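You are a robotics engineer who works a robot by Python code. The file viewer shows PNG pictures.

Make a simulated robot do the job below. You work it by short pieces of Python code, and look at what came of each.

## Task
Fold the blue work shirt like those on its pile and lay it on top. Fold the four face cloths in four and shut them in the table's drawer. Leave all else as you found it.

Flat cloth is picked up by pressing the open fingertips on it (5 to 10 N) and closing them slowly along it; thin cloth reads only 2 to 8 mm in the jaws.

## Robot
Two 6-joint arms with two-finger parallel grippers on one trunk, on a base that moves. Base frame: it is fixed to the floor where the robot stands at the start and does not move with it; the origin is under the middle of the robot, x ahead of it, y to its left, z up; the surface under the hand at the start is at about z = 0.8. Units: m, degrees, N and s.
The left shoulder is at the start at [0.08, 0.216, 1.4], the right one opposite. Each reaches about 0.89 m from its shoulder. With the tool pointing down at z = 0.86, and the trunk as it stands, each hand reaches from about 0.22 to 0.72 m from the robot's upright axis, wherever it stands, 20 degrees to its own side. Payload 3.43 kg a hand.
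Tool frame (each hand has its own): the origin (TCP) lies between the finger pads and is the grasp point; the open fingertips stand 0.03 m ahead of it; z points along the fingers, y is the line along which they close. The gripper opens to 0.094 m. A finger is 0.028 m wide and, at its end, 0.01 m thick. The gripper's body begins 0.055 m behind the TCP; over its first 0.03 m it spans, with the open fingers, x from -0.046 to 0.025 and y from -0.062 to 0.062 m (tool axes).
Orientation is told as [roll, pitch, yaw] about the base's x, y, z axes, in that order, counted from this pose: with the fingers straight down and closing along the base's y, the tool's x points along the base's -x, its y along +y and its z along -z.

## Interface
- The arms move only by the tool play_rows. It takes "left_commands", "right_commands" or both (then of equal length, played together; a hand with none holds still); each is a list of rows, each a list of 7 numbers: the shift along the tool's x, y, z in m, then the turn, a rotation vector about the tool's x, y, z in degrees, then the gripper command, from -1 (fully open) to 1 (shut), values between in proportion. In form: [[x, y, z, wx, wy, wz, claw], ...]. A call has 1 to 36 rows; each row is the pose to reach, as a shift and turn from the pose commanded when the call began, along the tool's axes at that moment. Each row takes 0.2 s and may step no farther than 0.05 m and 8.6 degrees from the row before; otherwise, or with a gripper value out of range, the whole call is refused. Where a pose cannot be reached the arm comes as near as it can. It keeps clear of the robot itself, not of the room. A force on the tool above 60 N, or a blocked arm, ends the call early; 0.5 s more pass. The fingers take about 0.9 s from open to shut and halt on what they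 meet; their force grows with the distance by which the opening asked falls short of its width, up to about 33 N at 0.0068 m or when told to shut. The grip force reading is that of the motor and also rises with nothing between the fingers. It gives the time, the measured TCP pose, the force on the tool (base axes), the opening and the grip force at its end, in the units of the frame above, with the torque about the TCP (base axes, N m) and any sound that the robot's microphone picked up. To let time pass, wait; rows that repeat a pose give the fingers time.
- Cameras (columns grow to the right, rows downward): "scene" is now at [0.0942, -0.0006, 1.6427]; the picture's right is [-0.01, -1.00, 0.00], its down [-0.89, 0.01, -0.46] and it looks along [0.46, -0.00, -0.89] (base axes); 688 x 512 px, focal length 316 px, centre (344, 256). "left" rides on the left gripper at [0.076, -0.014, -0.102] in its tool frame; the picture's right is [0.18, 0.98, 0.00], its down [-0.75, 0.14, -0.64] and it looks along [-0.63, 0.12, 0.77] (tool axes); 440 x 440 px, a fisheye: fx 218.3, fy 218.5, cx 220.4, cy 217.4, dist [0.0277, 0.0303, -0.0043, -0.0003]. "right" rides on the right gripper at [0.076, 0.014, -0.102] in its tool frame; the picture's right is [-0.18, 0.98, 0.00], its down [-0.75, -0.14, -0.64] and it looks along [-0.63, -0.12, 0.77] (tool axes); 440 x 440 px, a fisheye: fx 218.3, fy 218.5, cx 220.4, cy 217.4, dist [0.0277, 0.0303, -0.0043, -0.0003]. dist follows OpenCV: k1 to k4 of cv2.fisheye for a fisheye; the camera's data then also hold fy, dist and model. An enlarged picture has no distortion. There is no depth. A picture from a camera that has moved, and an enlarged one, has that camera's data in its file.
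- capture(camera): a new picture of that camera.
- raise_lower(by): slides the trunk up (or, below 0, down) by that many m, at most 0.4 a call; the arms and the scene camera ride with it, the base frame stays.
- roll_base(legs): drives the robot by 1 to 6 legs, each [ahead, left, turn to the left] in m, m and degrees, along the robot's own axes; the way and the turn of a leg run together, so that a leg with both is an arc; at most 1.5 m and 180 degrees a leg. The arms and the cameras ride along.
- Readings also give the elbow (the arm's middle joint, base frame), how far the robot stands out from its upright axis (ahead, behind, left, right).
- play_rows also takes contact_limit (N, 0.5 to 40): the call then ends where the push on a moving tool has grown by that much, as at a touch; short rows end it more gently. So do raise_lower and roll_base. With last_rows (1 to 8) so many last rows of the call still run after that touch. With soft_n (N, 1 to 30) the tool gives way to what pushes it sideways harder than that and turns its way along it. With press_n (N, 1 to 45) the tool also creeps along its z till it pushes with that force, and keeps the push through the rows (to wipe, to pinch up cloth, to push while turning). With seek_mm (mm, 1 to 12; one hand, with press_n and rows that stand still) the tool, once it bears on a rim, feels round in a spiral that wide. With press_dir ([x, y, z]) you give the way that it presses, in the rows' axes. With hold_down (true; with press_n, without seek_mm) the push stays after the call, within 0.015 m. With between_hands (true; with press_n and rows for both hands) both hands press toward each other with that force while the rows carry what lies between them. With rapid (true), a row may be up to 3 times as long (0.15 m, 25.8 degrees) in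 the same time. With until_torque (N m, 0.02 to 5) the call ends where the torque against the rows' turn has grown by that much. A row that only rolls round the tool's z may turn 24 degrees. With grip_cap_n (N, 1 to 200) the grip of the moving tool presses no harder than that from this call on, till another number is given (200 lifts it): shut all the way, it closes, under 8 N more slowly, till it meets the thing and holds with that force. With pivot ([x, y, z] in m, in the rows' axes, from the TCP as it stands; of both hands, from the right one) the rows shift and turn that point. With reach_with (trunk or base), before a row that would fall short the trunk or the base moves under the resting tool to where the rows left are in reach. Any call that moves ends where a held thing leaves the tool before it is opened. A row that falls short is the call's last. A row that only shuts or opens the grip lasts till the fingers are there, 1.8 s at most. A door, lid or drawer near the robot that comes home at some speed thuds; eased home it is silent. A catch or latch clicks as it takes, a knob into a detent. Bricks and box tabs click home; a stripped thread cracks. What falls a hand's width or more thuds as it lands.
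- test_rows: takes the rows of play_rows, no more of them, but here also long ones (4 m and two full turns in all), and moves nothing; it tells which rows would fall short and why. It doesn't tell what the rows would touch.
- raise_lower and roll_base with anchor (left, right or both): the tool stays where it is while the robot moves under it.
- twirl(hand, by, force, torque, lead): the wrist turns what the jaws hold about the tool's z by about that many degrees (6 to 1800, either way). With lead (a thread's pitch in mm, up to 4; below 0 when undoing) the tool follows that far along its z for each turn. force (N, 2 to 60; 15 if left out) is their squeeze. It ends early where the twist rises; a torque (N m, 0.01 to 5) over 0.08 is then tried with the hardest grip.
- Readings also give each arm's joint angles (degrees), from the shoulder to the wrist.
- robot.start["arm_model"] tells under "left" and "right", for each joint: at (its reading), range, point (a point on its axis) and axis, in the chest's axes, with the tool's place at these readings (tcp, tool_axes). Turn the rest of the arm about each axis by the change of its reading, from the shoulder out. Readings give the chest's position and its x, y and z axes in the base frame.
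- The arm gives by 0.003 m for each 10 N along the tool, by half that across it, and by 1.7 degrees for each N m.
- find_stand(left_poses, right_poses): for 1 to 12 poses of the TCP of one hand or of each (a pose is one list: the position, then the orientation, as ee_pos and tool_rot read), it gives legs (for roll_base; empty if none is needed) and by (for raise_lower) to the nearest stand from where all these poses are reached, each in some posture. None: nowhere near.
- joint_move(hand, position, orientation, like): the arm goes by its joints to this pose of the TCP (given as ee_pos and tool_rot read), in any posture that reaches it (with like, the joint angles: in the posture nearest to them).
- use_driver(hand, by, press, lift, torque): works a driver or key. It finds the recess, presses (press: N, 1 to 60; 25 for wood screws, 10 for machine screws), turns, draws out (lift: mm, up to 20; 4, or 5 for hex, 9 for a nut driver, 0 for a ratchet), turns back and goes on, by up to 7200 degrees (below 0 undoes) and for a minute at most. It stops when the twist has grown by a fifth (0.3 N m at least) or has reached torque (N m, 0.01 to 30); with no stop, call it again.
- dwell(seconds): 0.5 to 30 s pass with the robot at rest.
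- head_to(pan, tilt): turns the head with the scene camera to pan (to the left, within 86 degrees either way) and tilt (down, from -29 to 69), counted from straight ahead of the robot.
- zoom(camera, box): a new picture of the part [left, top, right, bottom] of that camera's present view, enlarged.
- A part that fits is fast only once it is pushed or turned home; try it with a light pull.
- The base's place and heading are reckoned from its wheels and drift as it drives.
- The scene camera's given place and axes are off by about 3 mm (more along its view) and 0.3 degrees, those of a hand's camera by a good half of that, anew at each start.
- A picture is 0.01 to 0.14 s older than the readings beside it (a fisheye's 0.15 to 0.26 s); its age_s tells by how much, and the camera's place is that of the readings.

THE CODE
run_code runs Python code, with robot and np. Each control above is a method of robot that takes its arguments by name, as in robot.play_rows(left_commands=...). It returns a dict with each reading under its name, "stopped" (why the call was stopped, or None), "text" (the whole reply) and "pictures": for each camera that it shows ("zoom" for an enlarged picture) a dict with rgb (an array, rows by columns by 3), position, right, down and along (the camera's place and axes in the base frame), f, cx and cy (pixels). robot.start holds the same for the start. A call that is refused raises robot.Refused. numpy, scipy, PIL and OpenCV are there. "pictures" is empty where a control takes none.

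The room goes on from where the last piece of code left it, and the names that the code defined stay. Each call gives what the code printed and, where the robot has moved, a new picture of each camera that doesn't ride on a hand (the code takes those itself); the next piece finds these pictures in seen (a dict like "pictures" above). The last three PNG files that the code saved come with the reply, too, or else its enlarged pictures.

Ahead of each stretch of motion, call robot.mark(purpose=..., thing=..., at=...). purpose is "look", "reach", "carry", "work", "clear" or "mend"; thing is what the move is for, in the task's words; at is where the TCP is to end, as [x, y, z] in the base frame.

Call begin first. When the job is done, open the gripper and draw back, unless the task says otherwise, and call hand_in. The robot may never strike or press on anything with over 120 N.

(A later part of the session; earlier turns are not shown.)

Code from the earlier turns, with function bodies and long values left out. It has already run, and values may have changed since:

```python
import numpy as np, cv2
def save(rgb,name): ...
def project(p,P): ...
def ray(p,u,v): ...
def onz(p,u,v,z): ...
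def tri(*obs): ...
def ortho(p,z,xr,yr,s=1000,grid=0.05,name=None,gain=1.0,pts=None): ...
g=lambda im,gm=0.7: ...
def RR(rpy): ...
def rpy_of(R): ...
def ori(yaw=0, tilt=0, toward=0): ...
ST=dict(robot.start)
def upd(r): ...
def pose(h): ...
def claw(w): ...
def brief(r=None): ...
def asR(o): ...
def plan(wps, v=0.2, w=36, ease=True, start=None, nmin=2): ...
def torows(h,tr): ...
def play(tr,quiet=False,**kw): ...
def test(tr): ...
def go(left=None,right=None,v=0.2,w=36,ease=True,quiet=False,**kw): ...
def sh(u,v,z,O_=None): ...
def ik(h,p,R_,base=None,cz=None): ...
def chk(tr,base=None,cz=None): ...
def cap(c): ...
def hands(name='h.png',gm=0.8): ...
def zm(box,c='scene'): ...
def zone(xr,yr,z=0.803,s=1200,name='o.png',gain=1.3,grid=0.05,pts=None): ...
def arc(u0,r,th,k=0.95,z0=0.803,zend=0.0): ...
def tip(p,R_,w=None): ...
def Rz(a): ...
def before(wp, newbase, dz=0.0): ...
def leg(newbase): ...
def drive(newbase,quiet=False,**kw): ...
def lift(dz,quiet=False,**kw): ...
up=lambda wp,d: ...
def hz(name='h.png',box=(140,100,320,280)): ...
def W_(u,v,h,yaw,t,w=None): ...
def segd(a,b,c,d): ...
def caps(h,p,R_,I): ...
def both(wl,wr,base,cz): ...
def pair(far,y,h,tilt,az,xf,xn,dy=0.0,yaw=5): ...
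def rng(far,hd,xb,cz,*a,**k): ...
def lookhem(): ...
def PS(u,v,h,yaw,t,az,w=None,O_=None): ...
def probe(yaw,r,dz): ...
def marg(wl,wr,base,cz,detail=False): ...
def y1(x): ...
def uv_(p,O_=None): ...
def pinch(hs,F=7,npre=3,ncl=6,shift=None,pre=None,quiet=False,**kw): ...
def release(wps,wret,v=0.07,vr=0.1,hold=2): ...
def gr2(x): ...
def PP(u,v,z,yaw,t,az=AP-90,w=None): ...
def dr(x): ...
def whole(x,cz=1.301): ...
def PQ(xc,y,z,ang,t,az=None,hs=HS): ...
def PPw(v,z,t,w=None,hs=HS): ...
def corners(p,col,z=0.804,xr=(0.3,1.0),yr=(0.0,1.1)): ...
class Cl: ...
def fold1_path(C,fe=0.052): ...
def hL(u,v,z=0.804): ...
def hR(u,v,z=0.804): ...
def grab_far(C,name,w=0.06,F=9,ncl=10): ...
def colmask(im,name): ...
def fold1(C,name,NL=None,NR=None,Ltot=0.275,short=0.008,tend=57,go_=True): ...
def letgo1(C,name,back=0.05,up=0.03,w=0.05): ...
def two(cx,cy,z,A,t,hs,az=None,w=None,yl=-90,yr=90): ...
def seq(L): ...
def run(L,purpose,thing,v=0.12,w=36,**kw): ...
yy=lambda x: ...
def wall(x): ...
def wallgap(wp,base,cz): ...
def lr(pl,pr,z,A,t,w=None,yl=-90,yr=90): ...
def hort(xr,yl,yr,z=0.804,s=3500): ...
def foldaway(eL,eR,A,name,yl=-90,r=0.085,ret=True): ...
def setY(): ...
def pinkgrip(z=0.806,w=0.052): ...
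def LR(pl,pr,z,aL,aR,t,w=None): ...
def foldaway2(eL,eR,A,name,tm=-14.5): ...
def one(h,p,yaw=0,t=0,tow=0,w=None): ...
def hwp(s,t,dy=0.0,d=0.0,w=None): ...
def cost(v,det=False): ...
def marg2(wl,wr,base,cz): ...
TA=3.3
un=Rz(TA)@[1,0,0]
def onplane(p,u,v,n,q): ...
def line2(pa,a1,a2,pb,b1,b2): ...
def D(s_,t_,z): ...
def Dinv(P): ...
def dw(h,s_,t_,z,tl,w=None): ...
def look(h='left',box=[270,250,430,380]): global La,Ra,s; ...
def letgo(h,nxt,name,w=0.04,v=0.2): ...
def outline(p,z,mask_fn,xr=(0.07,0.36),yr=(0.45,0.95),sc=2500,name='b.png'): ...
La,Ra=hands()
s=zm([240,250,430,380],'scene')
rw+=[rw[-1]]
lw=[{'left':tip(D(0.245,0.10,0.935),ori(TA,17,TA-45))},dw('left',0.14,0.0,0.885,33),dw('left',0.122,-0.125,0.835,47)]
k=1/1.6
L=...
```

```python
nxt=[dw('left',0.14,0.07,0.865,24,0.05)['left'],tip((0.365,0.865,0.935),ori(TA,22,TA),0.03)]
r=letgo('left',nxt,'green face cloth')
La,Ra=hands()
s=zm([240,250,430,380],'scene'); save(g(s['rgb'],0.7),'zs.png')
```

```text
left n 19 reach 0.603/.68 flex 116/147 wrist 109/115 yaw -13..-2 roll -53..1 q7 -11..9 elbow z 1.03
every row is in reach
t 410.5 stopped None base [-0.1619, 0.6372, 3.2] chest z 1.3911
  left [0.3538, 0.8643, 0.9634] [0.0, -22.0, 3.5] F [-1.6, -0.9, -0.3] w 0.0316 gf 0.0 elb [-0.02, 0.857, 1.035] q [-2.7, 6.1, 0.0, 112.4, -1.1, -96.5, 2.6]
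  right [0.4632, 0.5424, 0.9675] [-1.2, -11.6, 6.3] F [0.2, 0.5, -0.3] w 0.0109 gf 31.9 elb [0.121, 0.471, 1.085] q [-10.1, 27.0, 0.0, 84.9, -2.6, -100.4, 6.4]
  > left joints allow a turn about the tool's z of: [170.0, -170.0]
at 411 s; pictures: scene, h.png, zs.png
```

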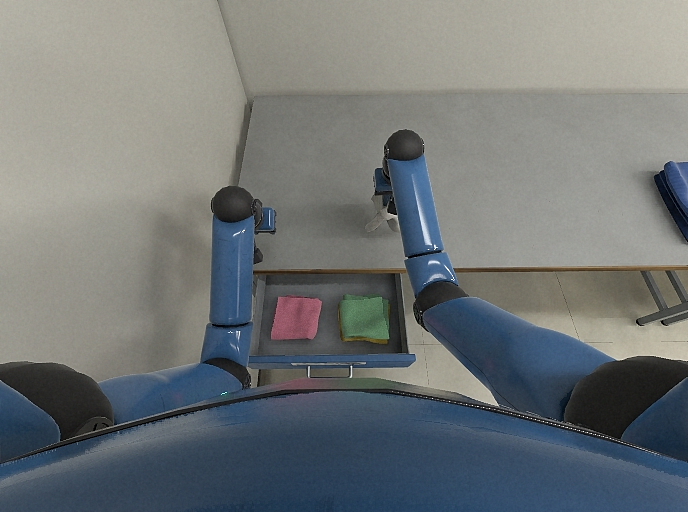

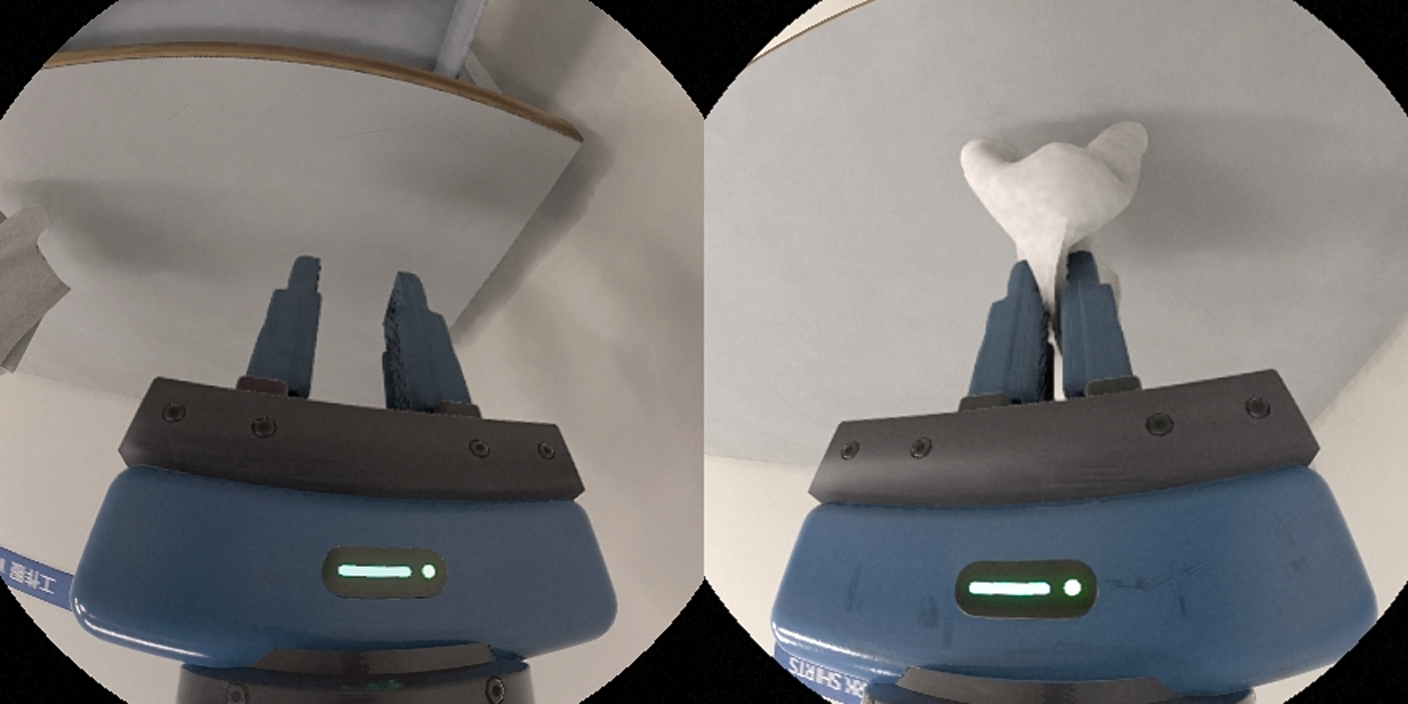

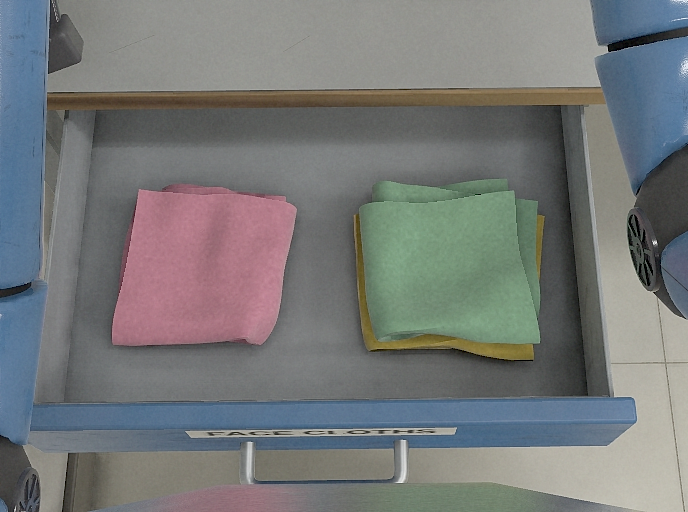

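```python
rw=[{'right':tip(D(0.245,-0.10,0.935),ori(TA+1,17,TA+45))},dw('right',0.135,0.0,0.885,35),dw('right',0.119,0.125,0.832,50)]
lp=pose('left'); print([marg((lp[0],lp[1],0.03),x['right'],ST['robot x, y, heading'],1.391,True) for x in rw+[dw('right',0.118,0.185,0.808,48)]])
r=run(rw,'carry','white face cloth into the drawer',v=[0.17,0.18,0.16])
look('right',[240,250,400,380])
```

```text
[(10.6, 'Rwrist'), (18.0, 'Lwrist'), (17.5, 'arms'), (13.8, 'Rin')]
right n 15 reach 0.546/.68 flex 114/147 wrist 104/115 yaw 10..34 roll -2..45 q7 -26..-7 elbow z 1.03
every row is in reach
t 414.0 stopped None base [-0.1619, 0.6372, 3.2] chest z 1.3911
  left [0.3533, 0.864, 0.9634] [-0.1, -22.0, 3.5] F [-1.7, -0.9, -0.3] w 0.0316 gf 0.0 elb [-0.02, 0.857, 1.035] q [-2.7, 6.0, 0.0, 112.5, -1.1, -96.5, 2.7]
  right [0.2038, 0.799, 0.8499] [49.4, -0.2, 3.4] F [-0.9, 1.3, -4.5] w 0.0105 gf 30.0 elb [-0.038, 0.451, 1.029] q [-34.4, 0.6, 0.0, 87.8, 44.4, -63.5, 22.6]
  > right joints allow a turn about the tool's z of: [150.0, -190.0]
at 414 s; pictures: scene, h.png, zs.png
```

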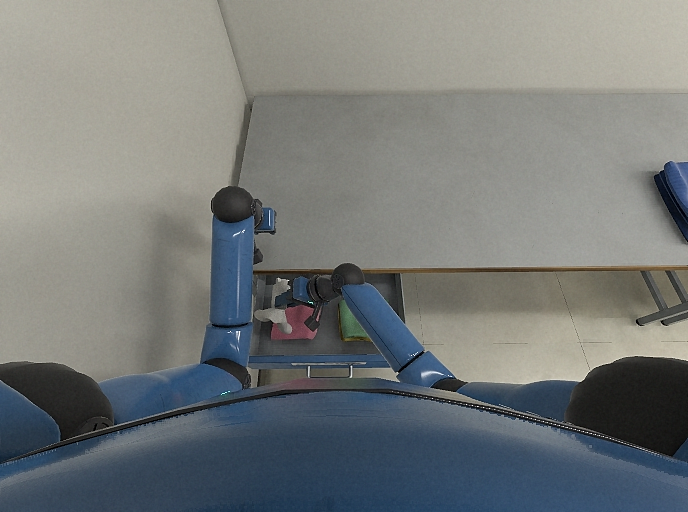

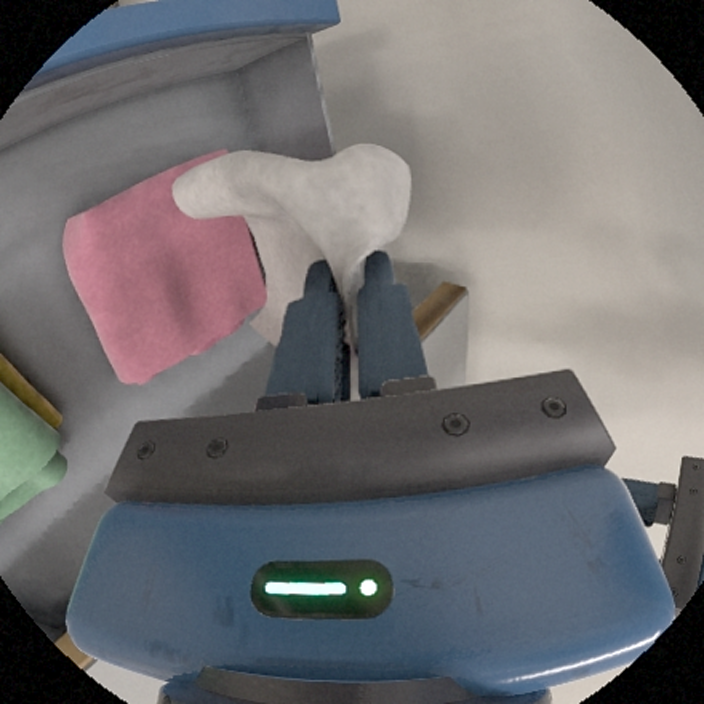

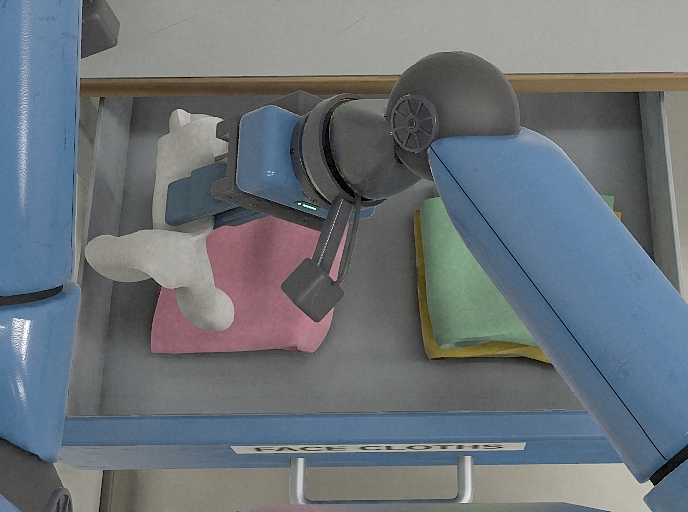

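```python
X,e=tri((s,213,319),(Ra,184*k,194*k)); print('lower tube',Dinv(X),e)
for z in (0.73,0.75,0.77,0.79): 
    P=Dinv(onz(s,88,255,z)); print('upper end',P,np.hypot(P[1]-0.125,P[2]-0.83), np.round(project(Ra,onz(s,88,255,z))*1.6))
for z in (0.72,0.74): print('free corner',Dinv(onz(Ra,250*k,323*k,z)))
for nm,a,b in [('pink tube end',(152,351),(227,150)),('pink kink',(316,350),(68,220))]:
    X,e=tri((s,*a),(Ra,b[0]*k,b[1]*k)); print(nm,Dinv(X),e)
La=cap('left')
```

```text
lower tube [0.078 0.129 0.679] [array([1.7, 3.1]), array([2. , 1.3])]
upper end [0.117 0.218 0.73 ] 0.13656134152826704 [334. 201.]
upper end [0.111 0.212 0.75 ] 0.11819052415485766 [347. 197.]
upper end [0.104 0.207 0.77 ] 0.10160708636704426 [361. 192.]
upper end [0.098 0.201 0.79 ] 0.08588364221433553 [379. 186.]
free corner [0.172 0.12  0.72 ]
free corner [0.16  0.112 0.74 ]
pink tube end [0.059 0.177 0.669] [array([0.2, 0.3]), array([0.2, 0.1])]
pink kink [0.056 0.049 0.68 ] [array([ 0.9, -0.2]), array([ 0.6, -0.5])]
at 415 s; pictures: none, as the robot has not moved
```

```python
L=[dw('right',0.119,t_,z,tl) for t_,z,tl in [(0.150,0.816,45),(0.180,0.810,44),(0.166,0.789,46),(0.125,0.764,49),(0.094,0.737,48),(0.067,0.715,45)]]
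r=run(L,'carry','white face cloth: lay it flat in the drawer',v=[0.08,0.07,0.06,0.07,0.07,0.06])
look('right',[240,250,400,380])
```

```text
right n 18 reach 0.609/.68 flex 87/147 wrist 63/115 yaw 28..43 roll 37..51 q7 -31..-4 elbow z 1.03
every row is in reach
t 419.0 stopped None base [-0.1619, 0.6372, 3.2] chest z 1.3911
  left [0.3535, 0.8641, 0.9633] [-0.1, -22.0, 3.5] F [-1.6, -0.8, -0.2] w 0.0316 gf 0.0 elb [-0.02, 0.857, 1.035] q [-2.7, 6.0, 0.0, 112.5, -1.1, -96.5, 2.7]
  right [0.207, 0.7443, 0.7362] [45.4, 0.0, 2.9] F [-1.3, 2.7, -2.2] w 0.0105 gf 30.2 elb [-0.027, 0.452, 1.031] q [-28.0, 2.2, 0.0, 66.5, 49.7, -55.2, 3.5]
  > right joints allow a turn about the tool's z of: [170.0, -170.0]
at 419 s; pictures: scene, h.png, zs.png
```

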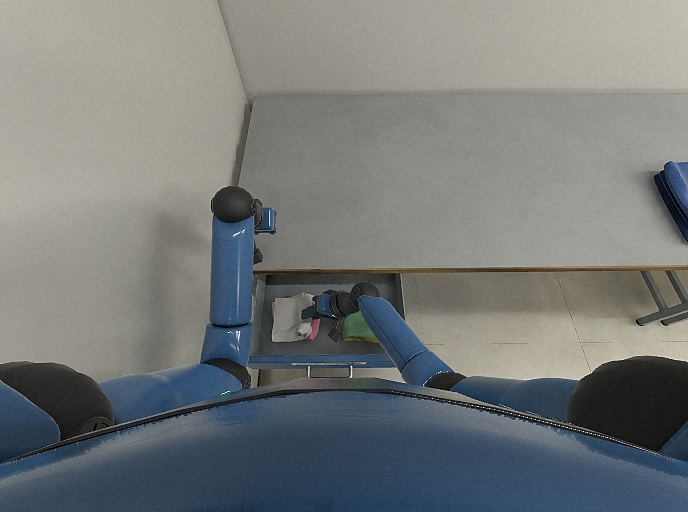

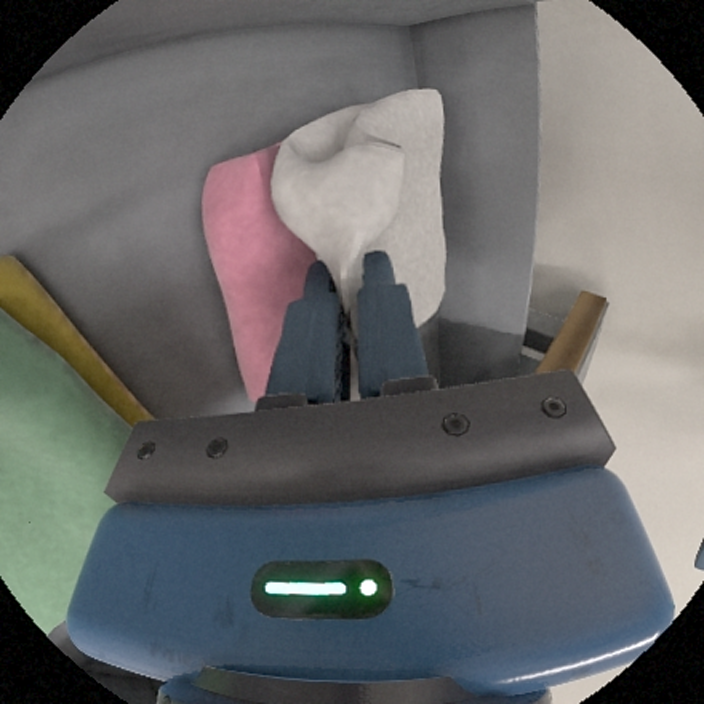

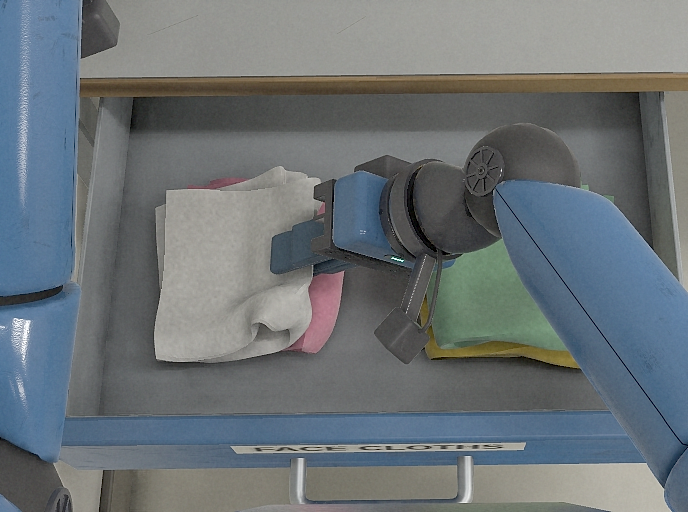

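```python
a=zm([115,35,295,215],'right'); b=zm([262,282,332,350],'scene')
save(np.hstack([cv2.resize(g(a['rgb'],0.9),None,fx=1.6,fy=1.6,interpolation=cv2.INTER_CUBIC),cv2.copyMakeBorder(g(b['rgb'],0.7),0,704-512,0,0,cv2.BORDER_CONSTANT)]),'za.png')
```

```text
at 419 s; pictures: za.png
```

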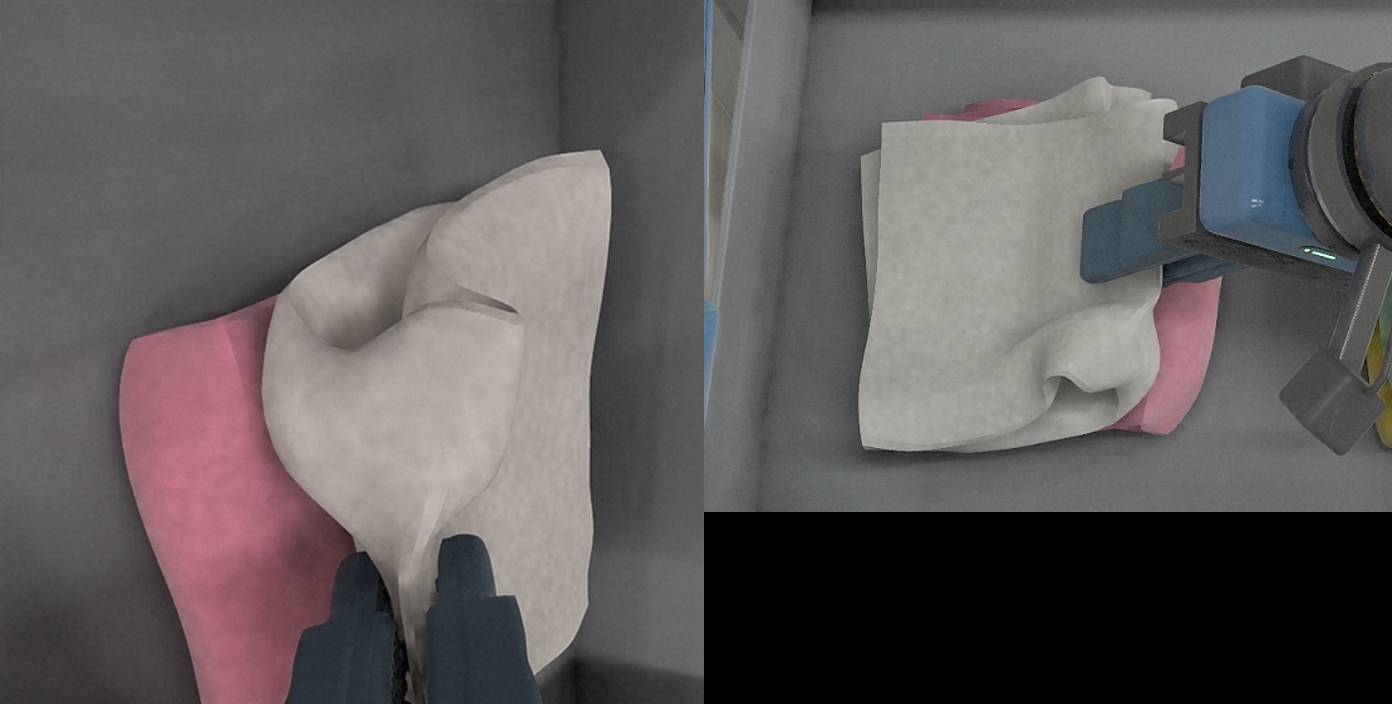

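```python
r=letgo('right',[],'white face cloth',w=0.044)
look('right',[240,250,400,380])
```

```text
right n 12 reach 0.610/.68 flex 91/147 wrist 75/115 yaw 17..28 roll 42..50 q7 -9..-3 elbow z 1.03
every row is in reach
t 422.6 stopped None base [-0.1619, 0.6372, 3.2] chest z 1.3911
  left [0.3534, 0.8641, 0.9633] [-0.1, -22.0, 3.5] F [-1.7, -0.8, -0.3] w 0.0316 gf 0.0 elb [-0.02, 0.857, 1.035] q [-2.7, 6.0, 0.0, 112.5, -1.1, -96.5, 2.7]
  right [0.2116, 0.6711, 0.807] [41.8, -0.1, 3.3] F [-0.3, 2.1, -2.7] w 0.0538 gf 0.1 elb [-0.073, 0.425, 1.027] q [-17.4, -6.3, 0.0, 90.9, 41.3, -74.4, 9.4]
  > right joints allow a turn about the tool's z of: [160.0, -180.0]
at 423 s; pictures: scene, h.png, zs.png
```

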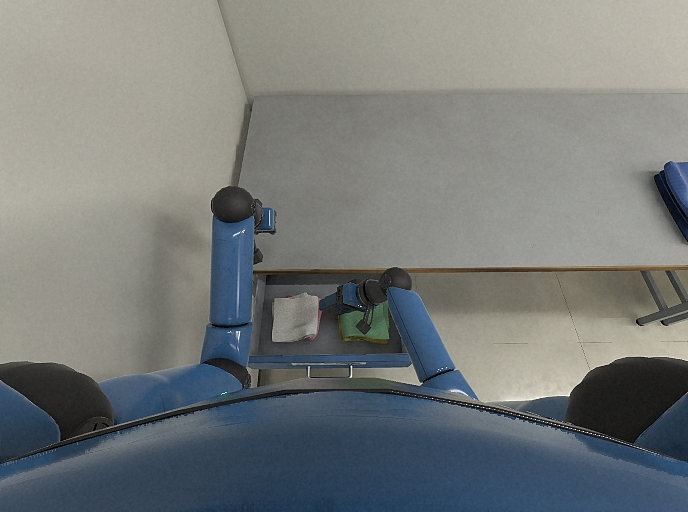

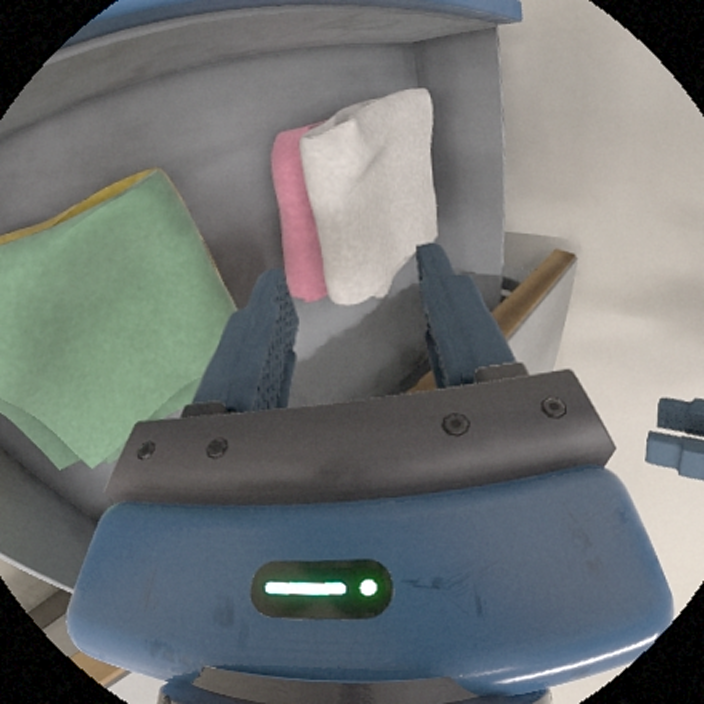

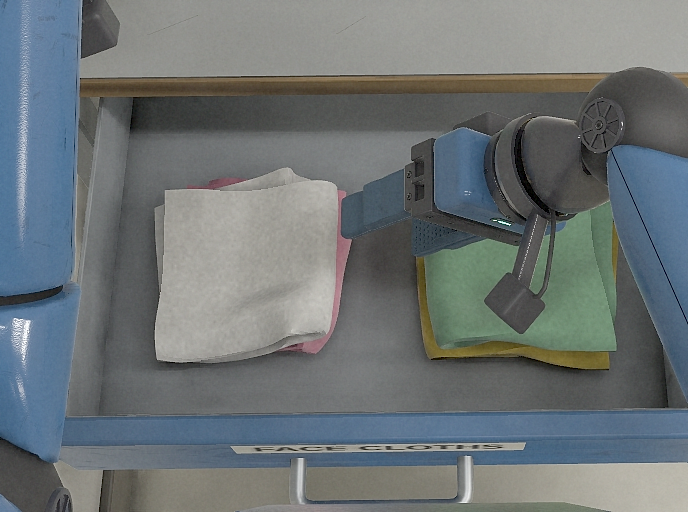

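```python
a=zm([155,45,295,200],'right'); b=zm([262,282,332,350],'scene')
save(np.hstack([cv2.resize(g(a['rgb'],0.9),None,fx=1.6,fy=1.6,interpolation=cv2.INTER_CUBIC),cv2.copyMakeBorder(g(b['rgb'],0.7),0,704-512,0,0,cv2.BORDER_CONSTANT)]),'za.png')
for nm,p1,p2 in [('white tube end',(156,359),(429,90)),('white kink top',(322,334),(355,122)),('white far fold',(330,184),(345,300)),('white far corner',(166,190),(436,243))]:
    X,e=tri((s,*p1),(Ra,p2[0]*k,p2[1]*k)); print(nm,Dinv(X),e)
```

```text
white tube end [0.045 0.166 0.704] [array([ 0. , -0.3]), array([-0.1, -0.1])]
white kink top [0.053 0.04  0.75 ] [array([-0.5, -3.4]), array([-1.4, -2.5])]
white far fold [0.18  0.041 0.705] [array([ 0.3, -0.4]), array([ 0. , -0.3])]
white far corner [0.186 0.172 0.69 ] [array([ 1.9, -5. ]), array([-0.2, -2.6])]
at 423 s; pictures: za.png
```

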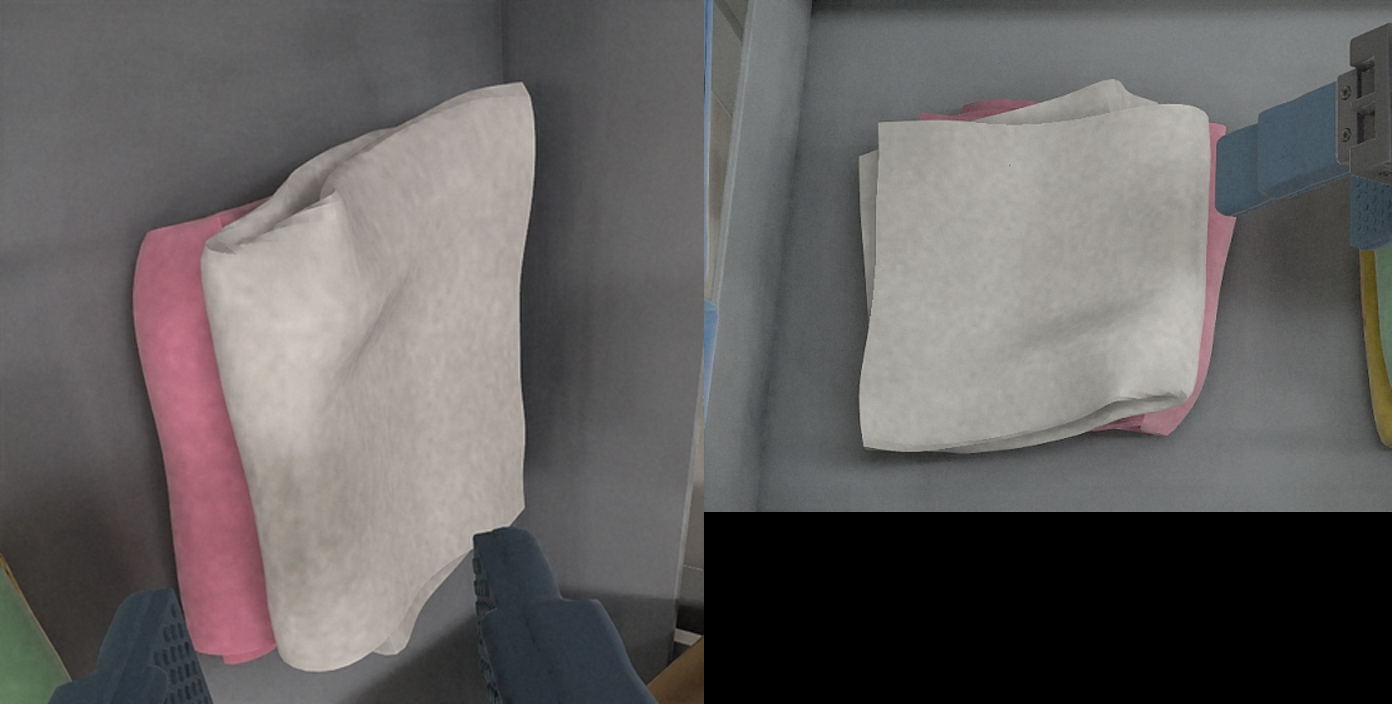

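```python
for nm,p1,p2 in [('A',(335,195),(1120,400)),('B',(207,247),(1186,400)),('B2',(236,251),(1175,395)),('pink',(150,230),(1168,434)),('tube end',(524,84),(864,446))]:
    X,e=tri((a,p1[0]/1.6,p1[1]/1.6),(b,p2[0]-704,p2[1])); print(nm,Dinv(X),e)
```

```text
A [0.056 0.064 0.724] [array([0.4, 1. ]), array([0.3, 0.8])]
B [0.061 0.041 0.701] [array([1.2, 2.1]), array([0.6, 2. ])]
B2 [0.062 0.045 0.707] [array([0.1, 0.2]), array([0.2, 0.2])]
pink [0.057 0.052 0.658] [array([1.6, 2.4]), array([1. , 2.6])]
tube end [0.045 0.165 0.702] [array([0.2, 0.8]), array([0.2, 0.8])]
at 423 s; pictures: none, as the robot has not moved
```

```python
b0=ST['robot x, y, heading']; nb=[b0[0]-0.18*un[0],b0[1]-0.18*un[1],3.3]
def pw(s_,z,t_=0.105,tl=43): return tip(D(s_,t_,z),ori(TA,tl,TA),0.0)
print([marg2(pw(*x),None,nb,1.391) for x in [(-0.05,0.85),(-0.05,0.715),(0.1,0.715),(0.24,0.715)]])
Lb=before(pw(-0.05,0.84),nb)
Rb=tip((0.35,0.47,0.93),ori(TA,20,TA),0.085)
L=[{'left':tip((0.30,0.835,0.90),ori(TA,30,TA),0.012),'right':tip(D(0.15,-0.10,0.87),ori(TA,24,TA+60),0.07)},{'left':Lb,'right':Rb}]
print([marg(x['left'],x['right'],b0,1.391,True) for x in L],[wallgap(x['left'],b0,1.391) for x in L],wallgap(pw(-0.05,0.84),nb,1.391),wallgap(pw(-0.05,0.715),nb,1.391))
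tr=plan(seq(L),v=0.18); chk(tr); r=test(tr)
```

```text
[(25.3, 'Lflex'), (29.0, 'Lbody'), (22.9, 'Lbody'), (3.3, 'Lreach')]
[(19.2, 'Lbody'), (15.6, 'Rwrist')] [np.float64(0.094), np.float64(0.051)] 0.05 0.068
left n 11 reach 0.437/.68 flex 122/147 wrist 96/115 yaw -26..-3 roll 1..23 q7 3..35 elbow z 1.03
right n 11 reach 0.521/.68 flex 121/147 wrist 99/115 yaw 3..17 roll -1..39 q7 -17..-3 elbow z 1.03
every row is in reach
at 423 s; pictures: scene
```

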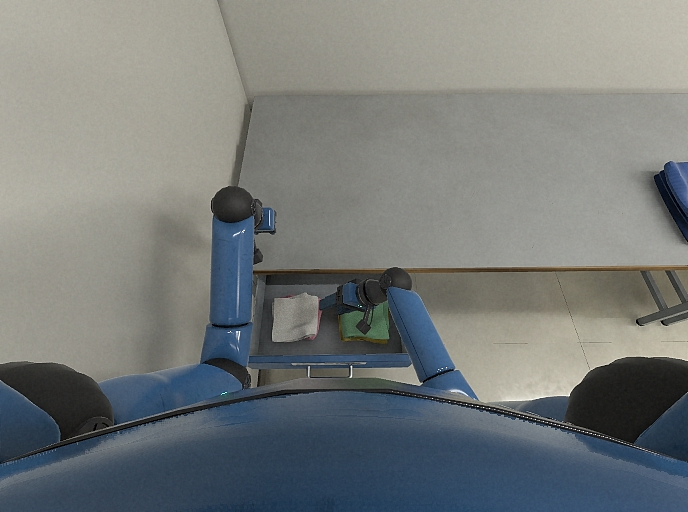

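```python
nb=[b0[0]-0.165*un[0],b0[1]-0.165*un[1],3.3]
L[-1]['left']=before(pw(-0.05,0.84),nb)
r=run(L,'clear','white face cloth',v=0.18)
s0=zm([250,260,430,380],'scene'); save(g(s0['rgb'],0.7),'za.png')
robot.mark(purpose='reach',thing='drawer front',at=list(map(float,pw(-0.05,0.84)[0])))
drive(nb)
look('left',[230,190,450,340])
```

```text
left n 11 reach 0.438/.68 flex 123/147 wrist 96/115 yaw -29..-3 roll 1..25 q7 3..39 elbow z 1.03
right n 11 reach 0.521/.68 flex 121/147 wrist 99/115 yaw 3..17 roll -1..39 q7 -17..-3 elbow z 1.03
every row is in reach
t 425.1 stopped None base [-0.1619, 0.6372, 3.2] chest z 1.3911
  left [0.1783, 0.801, 0.862] [0.4, -43.0, 2.9] F [-0.8, 0.7, 1.1] w 0.0 gf 25.3 elb [-0.246, 0.928, 1.067] q [-28.7, -33.1, 0.0, 119.8, -25.3, -50.3, 38.4]
  right [0.3422, 0.4694, 0.9575] [0.4, -19.7, 3.6] F [0.8, 1.3, -1.1] w 0.0846 gf 0.0 elb [-0.021, 0.431, 1.03] q [-3.1, 2.0, 0.0, 116.7, -0.5, -99.0, 2.5]
  > left joints allow a turn about the tool's z of: [210.0, -130.0] | right joints allow a turn about the tool's z of: [170.0, -170.0]
t 426.8 stopped None base [-0.3254, 0.6322, 3.4] chest z 1.391
  left [0.0181, 0.7928, 0.861] [0.4, -42.7, 3.0] F [-1.7, 0.7, -0.2] w 0.0 gf 25.2 elb [-0.409, 0.918, 1.067] q [-28.6, -33.0, 0.0, 119.8, -25.2, -50.4, 38.1]
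  right [0.1823, 0.4621, 0.9553] [0.4, -19.5, 3.7] F [-0.3, 2.2, -1.8] w 0.0846 gf 0.1 elb [-0.184, 0.422, 1.03] q [-3.2, 2.0, 0.0, 116.8, -0.6, -99.0, 2.6]
at 427 s; pictures: scene, za.png, h.png, zs.png
```

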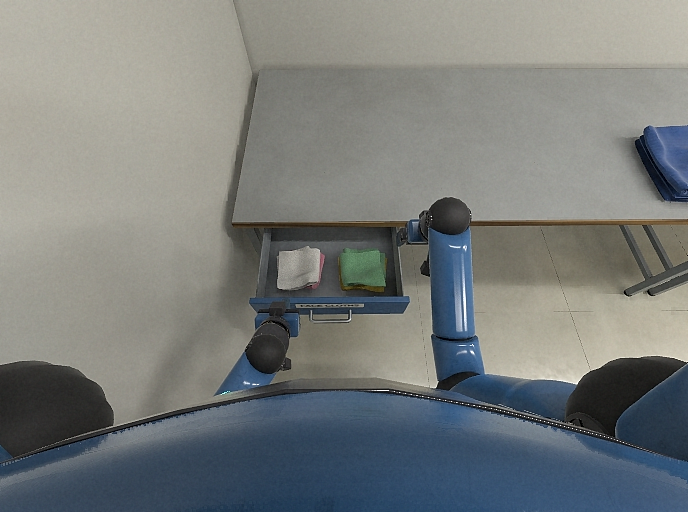

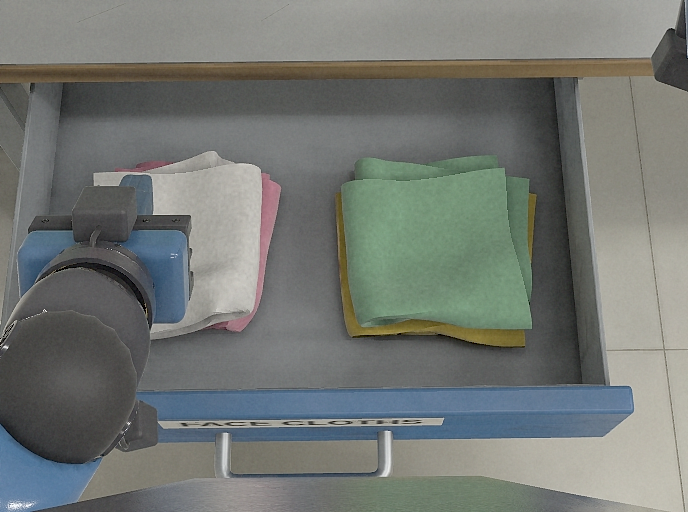

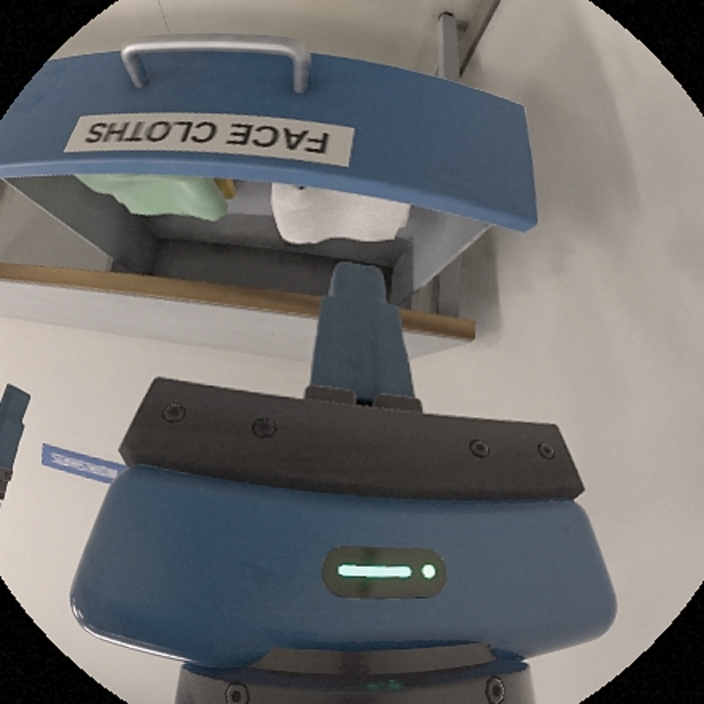

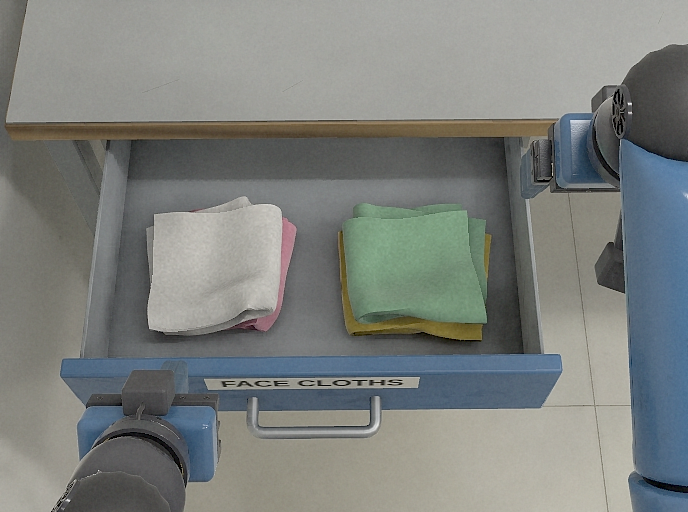

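```python
fr=[Dinv(onz(s,*uv,0.757)) for uv in [(562,370),(62,376)]]; te=[Dinv(onz(s,*uv,0.8)) for uv in [(20,123),(540,119)]]
print(fr,te)
sf=np.mean([f[0] for f in fr]); tc=np.mean([f[1] for f in fr]); print(sf,tc,Dinv(pose('left')[0]+0.03*pose('left')[1][:,2]))
tp=tc+0.108
L=[{'left':pw(sf-0.034,0.76,tp)},{'left':pw(sf-0.026,0.718,tp)},{'left':pw(sf-0.008,0.712,tp)},{'left':pw(sf+0.02,0.712,tp)},{'left':pw(sf+0.215,0.712,tp)}]
tr=plan(seq(L),v=[0.15,0.1,0.04,0.04,0.09]); chk(tr); r=test(tr)
print(np.array([Dinv(p_+0.03*R2[:,2]) for p_,R2,_ in tr['left']])[:14])
```

```text
[array([-0.019, -0.234,  0.757]), array([-0.02 ,  0.23 ,  0.757])] [array([0.231, 0.293, 0.8  ]), array([ 0.231, -0.23 ,  0.8  ])]
-0.0195 -0.0020000000000000018 [-0.046  0.106  0.839]
left n 24 reach 0.635/.68 flex 118/147 wrist 50/115 yaw -31..-11 roll 18..37 q7 25..55 elbow z 1.03
every row is in reach
[[-0.048  0.106  0.831]
 [-0.051  0.106  0.807]
 [-0.053  0.106  0.778]
 [-0.053  0.106  0.754]
 [-0.05   0.106  0.73 ]
 [-0.045  0.106  0.718]
 [-0.038  0.106  0.714]
 [-0.03   0.106  0.712]
 [-0.023  0.106  0.712]
 [-0.016  0.106  0.712]
 [-0.008  0.106  0.712]
 [ 0.001  0.106  0.712]
 [ 0.012  0.106  0.712]
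 [ 0.025  0.106  0.712]]
at 427 s; pictures: scene
```

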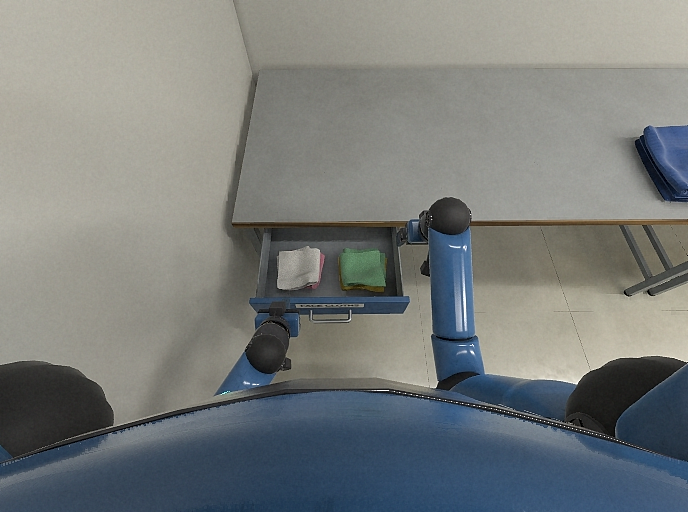

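```python
robot.mark(purpose='work',thing='drawer: push shut',at=list(map(float,L[-1]['left'][0])))
r=play(tr)
look('left',[230,170,450,320])
```

```text
t 431.9 stopped None base [-0.3255, 0.6322, 3.4] chest z 1.391
  left [0.2502, 0.8075, 0.7344] [-0.1, -42.8, 3.5] F [-13.6, 0.5, 0.5] w 0.0 gf 25.6 elb [-0.165, 0.835, 1.039] q [-10.7, 9.1, 0.0, 58.6, -16.4, -26.5, 22.8]
  right [0.1778, 0.4618, 0.9578] [0.4, -19.8, 3.7] F [-0.3, 2.1, -0.3] w 0.0846 gf 0.0 elb [-0.185, 0.422, 1.03] q [-3.2, 1.9, 0.0, 116.8, -0.6, -99.0, 2.6]
  > left joints allow a turn about the tool's z of: [190.0, -150.0]
at 432 s; pictures: scene, h.png, zs.png
```

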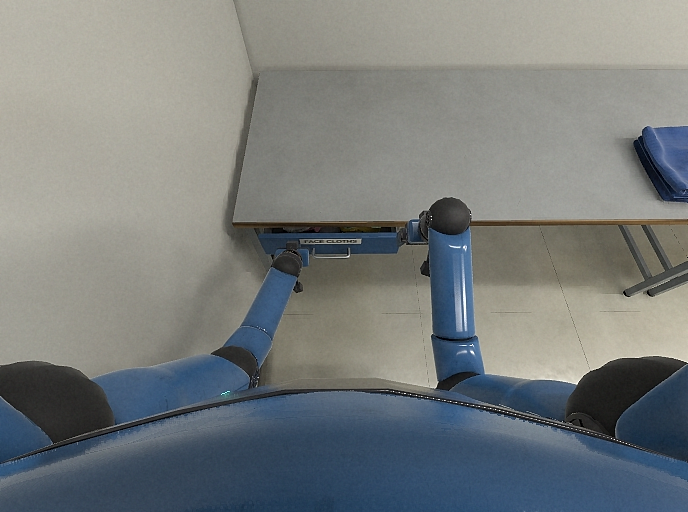

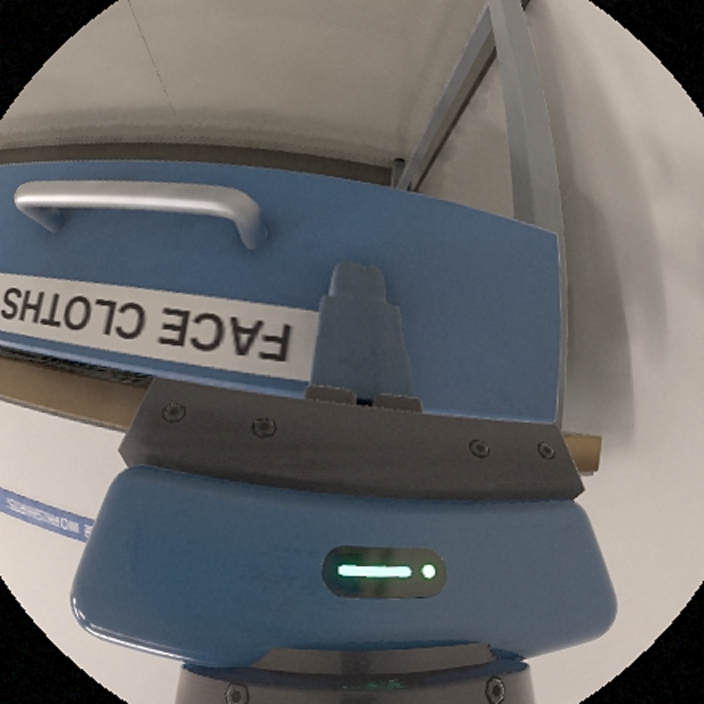

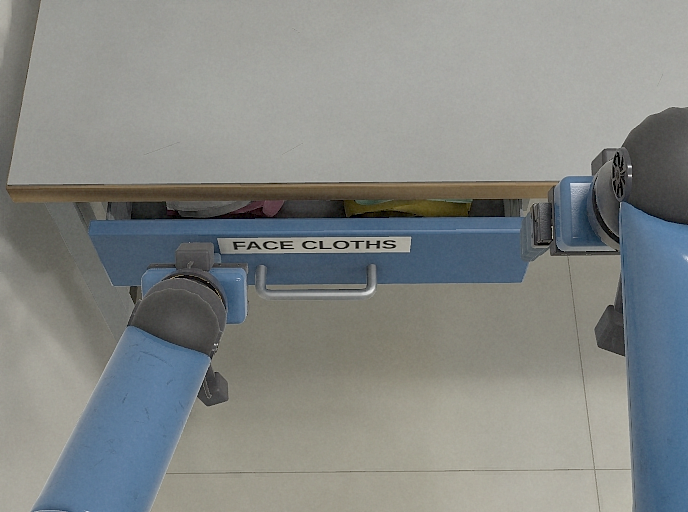

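```python
r=run([{'left':pw(sf+0.272,0.712,tp)}],'work','drawer: ease shut',v=0.03,contact_limit=10)
print(r['text'][:300]); print(Dinv(pose('left')[0]+0.03*pose('left')[1][:,2]))
look('left',[230,170,450,320])
```

```text
left n 13 reach 0.670/.68 flex 58/147 wrist 27/115 yaw -11..-10 roll 18..22 q7 24..28 elbow z 1.04
every row is in reach
t 434.5 stopped stopped in row 9 (left hand): the force on the tool changed by as much as was asked; the commanded pose now lies on the row's line, as far along as the tool got base [-0.3249, 0.6321, 3.4] chest z 1.3911
  left [0.2896, 0.809, 0.7343] [0.0, -42.7, 3.6] F [-2.7, 0.0, 0.3] w 0.0 gf 26.1 elb [-0.117, 0.831, 1.056] q [-9.8, 17.1, 0.0, 47.3, -17.4, -23.1, 23.6]
  right [0.1789, 0.4613, 0.9575] [0.4, -19.8, 3.7] F [0.2, 0.7, -0.2] w 0.0846 gf 0.1 elb [-0.184, 0.422, 1.03] q [-3.2, 1.9, 0.0, 116.7, -0.6, -99.0, 2.5]
  > left joints allow a turn about the tool's z of: [190.0, -150.0] | heard: thud | stopped in row 9 (left hand): the force on the tool changed by as much as was asked; the commanded pose now lies on the row's line, as far along as the tool got
t: 434.5
left_ee_pos: [0.2896, 0.809, 0.7343]
left_tool_rot: [0.0, -42.7, 3.6]
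left_ft_force: [-2.7, 0.0, 0.3]
left_moment: [0.23, -0.43, 0.18]
left_grip_width: 0.0
left_grasp_force: 26.1
left_joint angles: [-9.8, 17.1, 0.0, 47.3, -17.4, -23.1, 23.6]
left_elbow: [-0.117, 0.831, 1.056]
right_ee_pos: 
[0.226 0.106 0.712]
at 435 s; pictures: scene, h.png, zs.png
```

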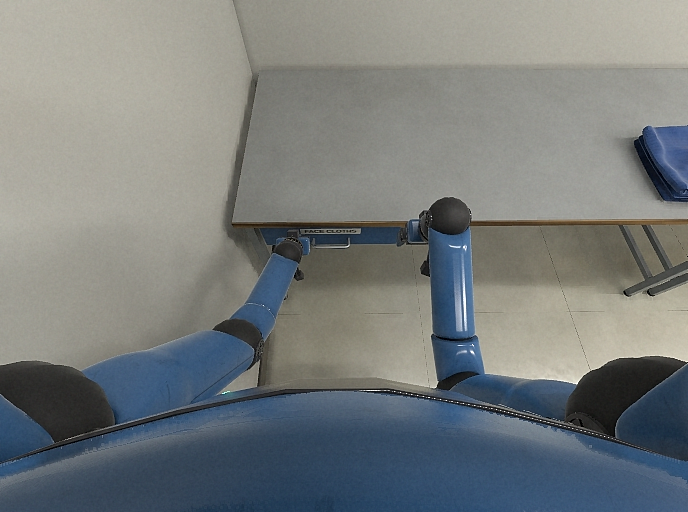

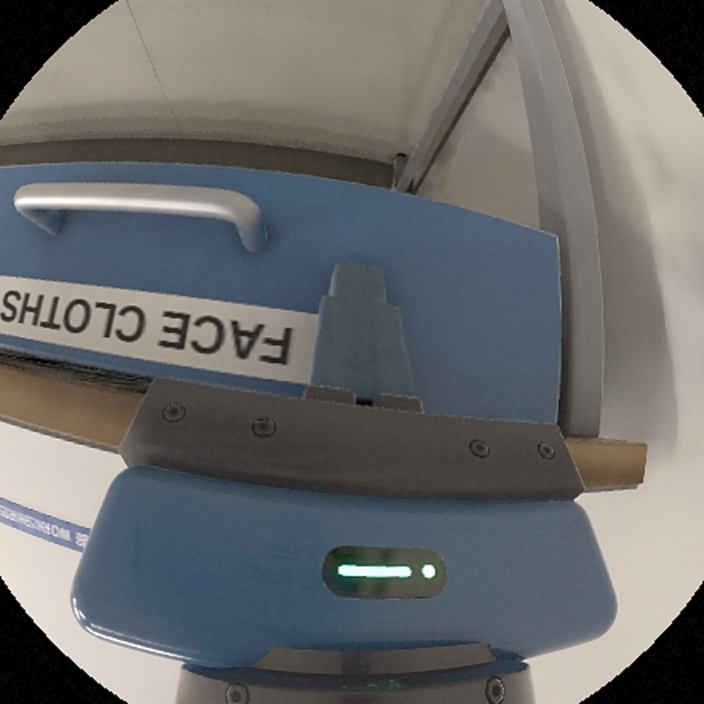

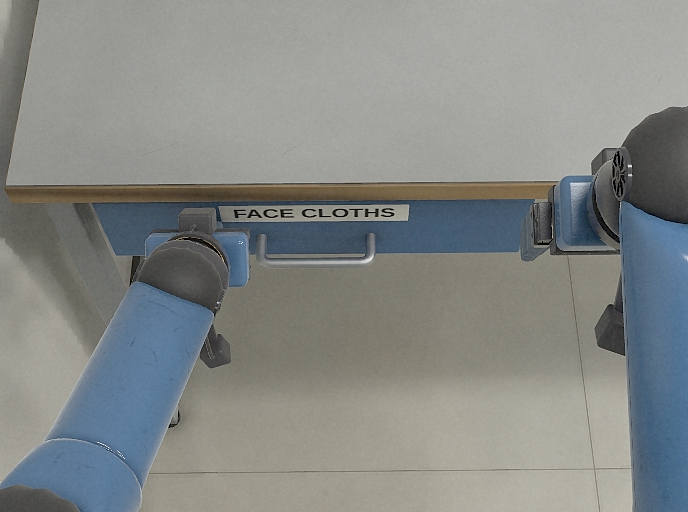

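```python
L=[{'left':tip(D(0.175,tp,0.735),ori(TA,42,TA),0.02)},{'left':tip((0.19,0.84,0.90),ori(TA,22,TA),0.085)}]
r=run(L,'clear','drawer',v=[0.1,0.18])
s=zm([230,170,450,320],'scene'); save(g(s['rgb'],0.7),'zs.png')
s2=zm([600,100,688,220],'scene'); save(g(s2['rgb'],0.7),'za.png')
```

```text
left n 10 reach 0.650/.68 flex 110/147 wrist 91/115 yaw -12..-6 roll 2..19 q7 6..25 elbow z 1.03
every row is in reach
t 437.5 stopped None base [-0.3255, 0.6322, 3.4] chest z 1.391
  left [0.1811, 0.8397, 0.9268] [-0.3, -22.0, 3.3] F [-0.3, -0.6, -0.1] w 0.085 gf 0.0 elb [-0.204, 0.846, 1.031] q [-5.1, 2.8, 0.0, 109.4, -1.6, -90.3, 4.7]
  right [0.179, 0.4619, 0.9572] [0.4, -19.7, 3.7] F [-0.3, 0.9, -1.0] w 0.0846 gf 0.1 elb [-0.185, 0.422, 1.03] q [-3.2, 1.9, 0.0, 116.8, -0.6, -99.0, 2.5]
  > left joints allow a turn about the tool's z of: [170.0, -160.0]
at 438 s; pictures: scene, zs.png, za.png
```

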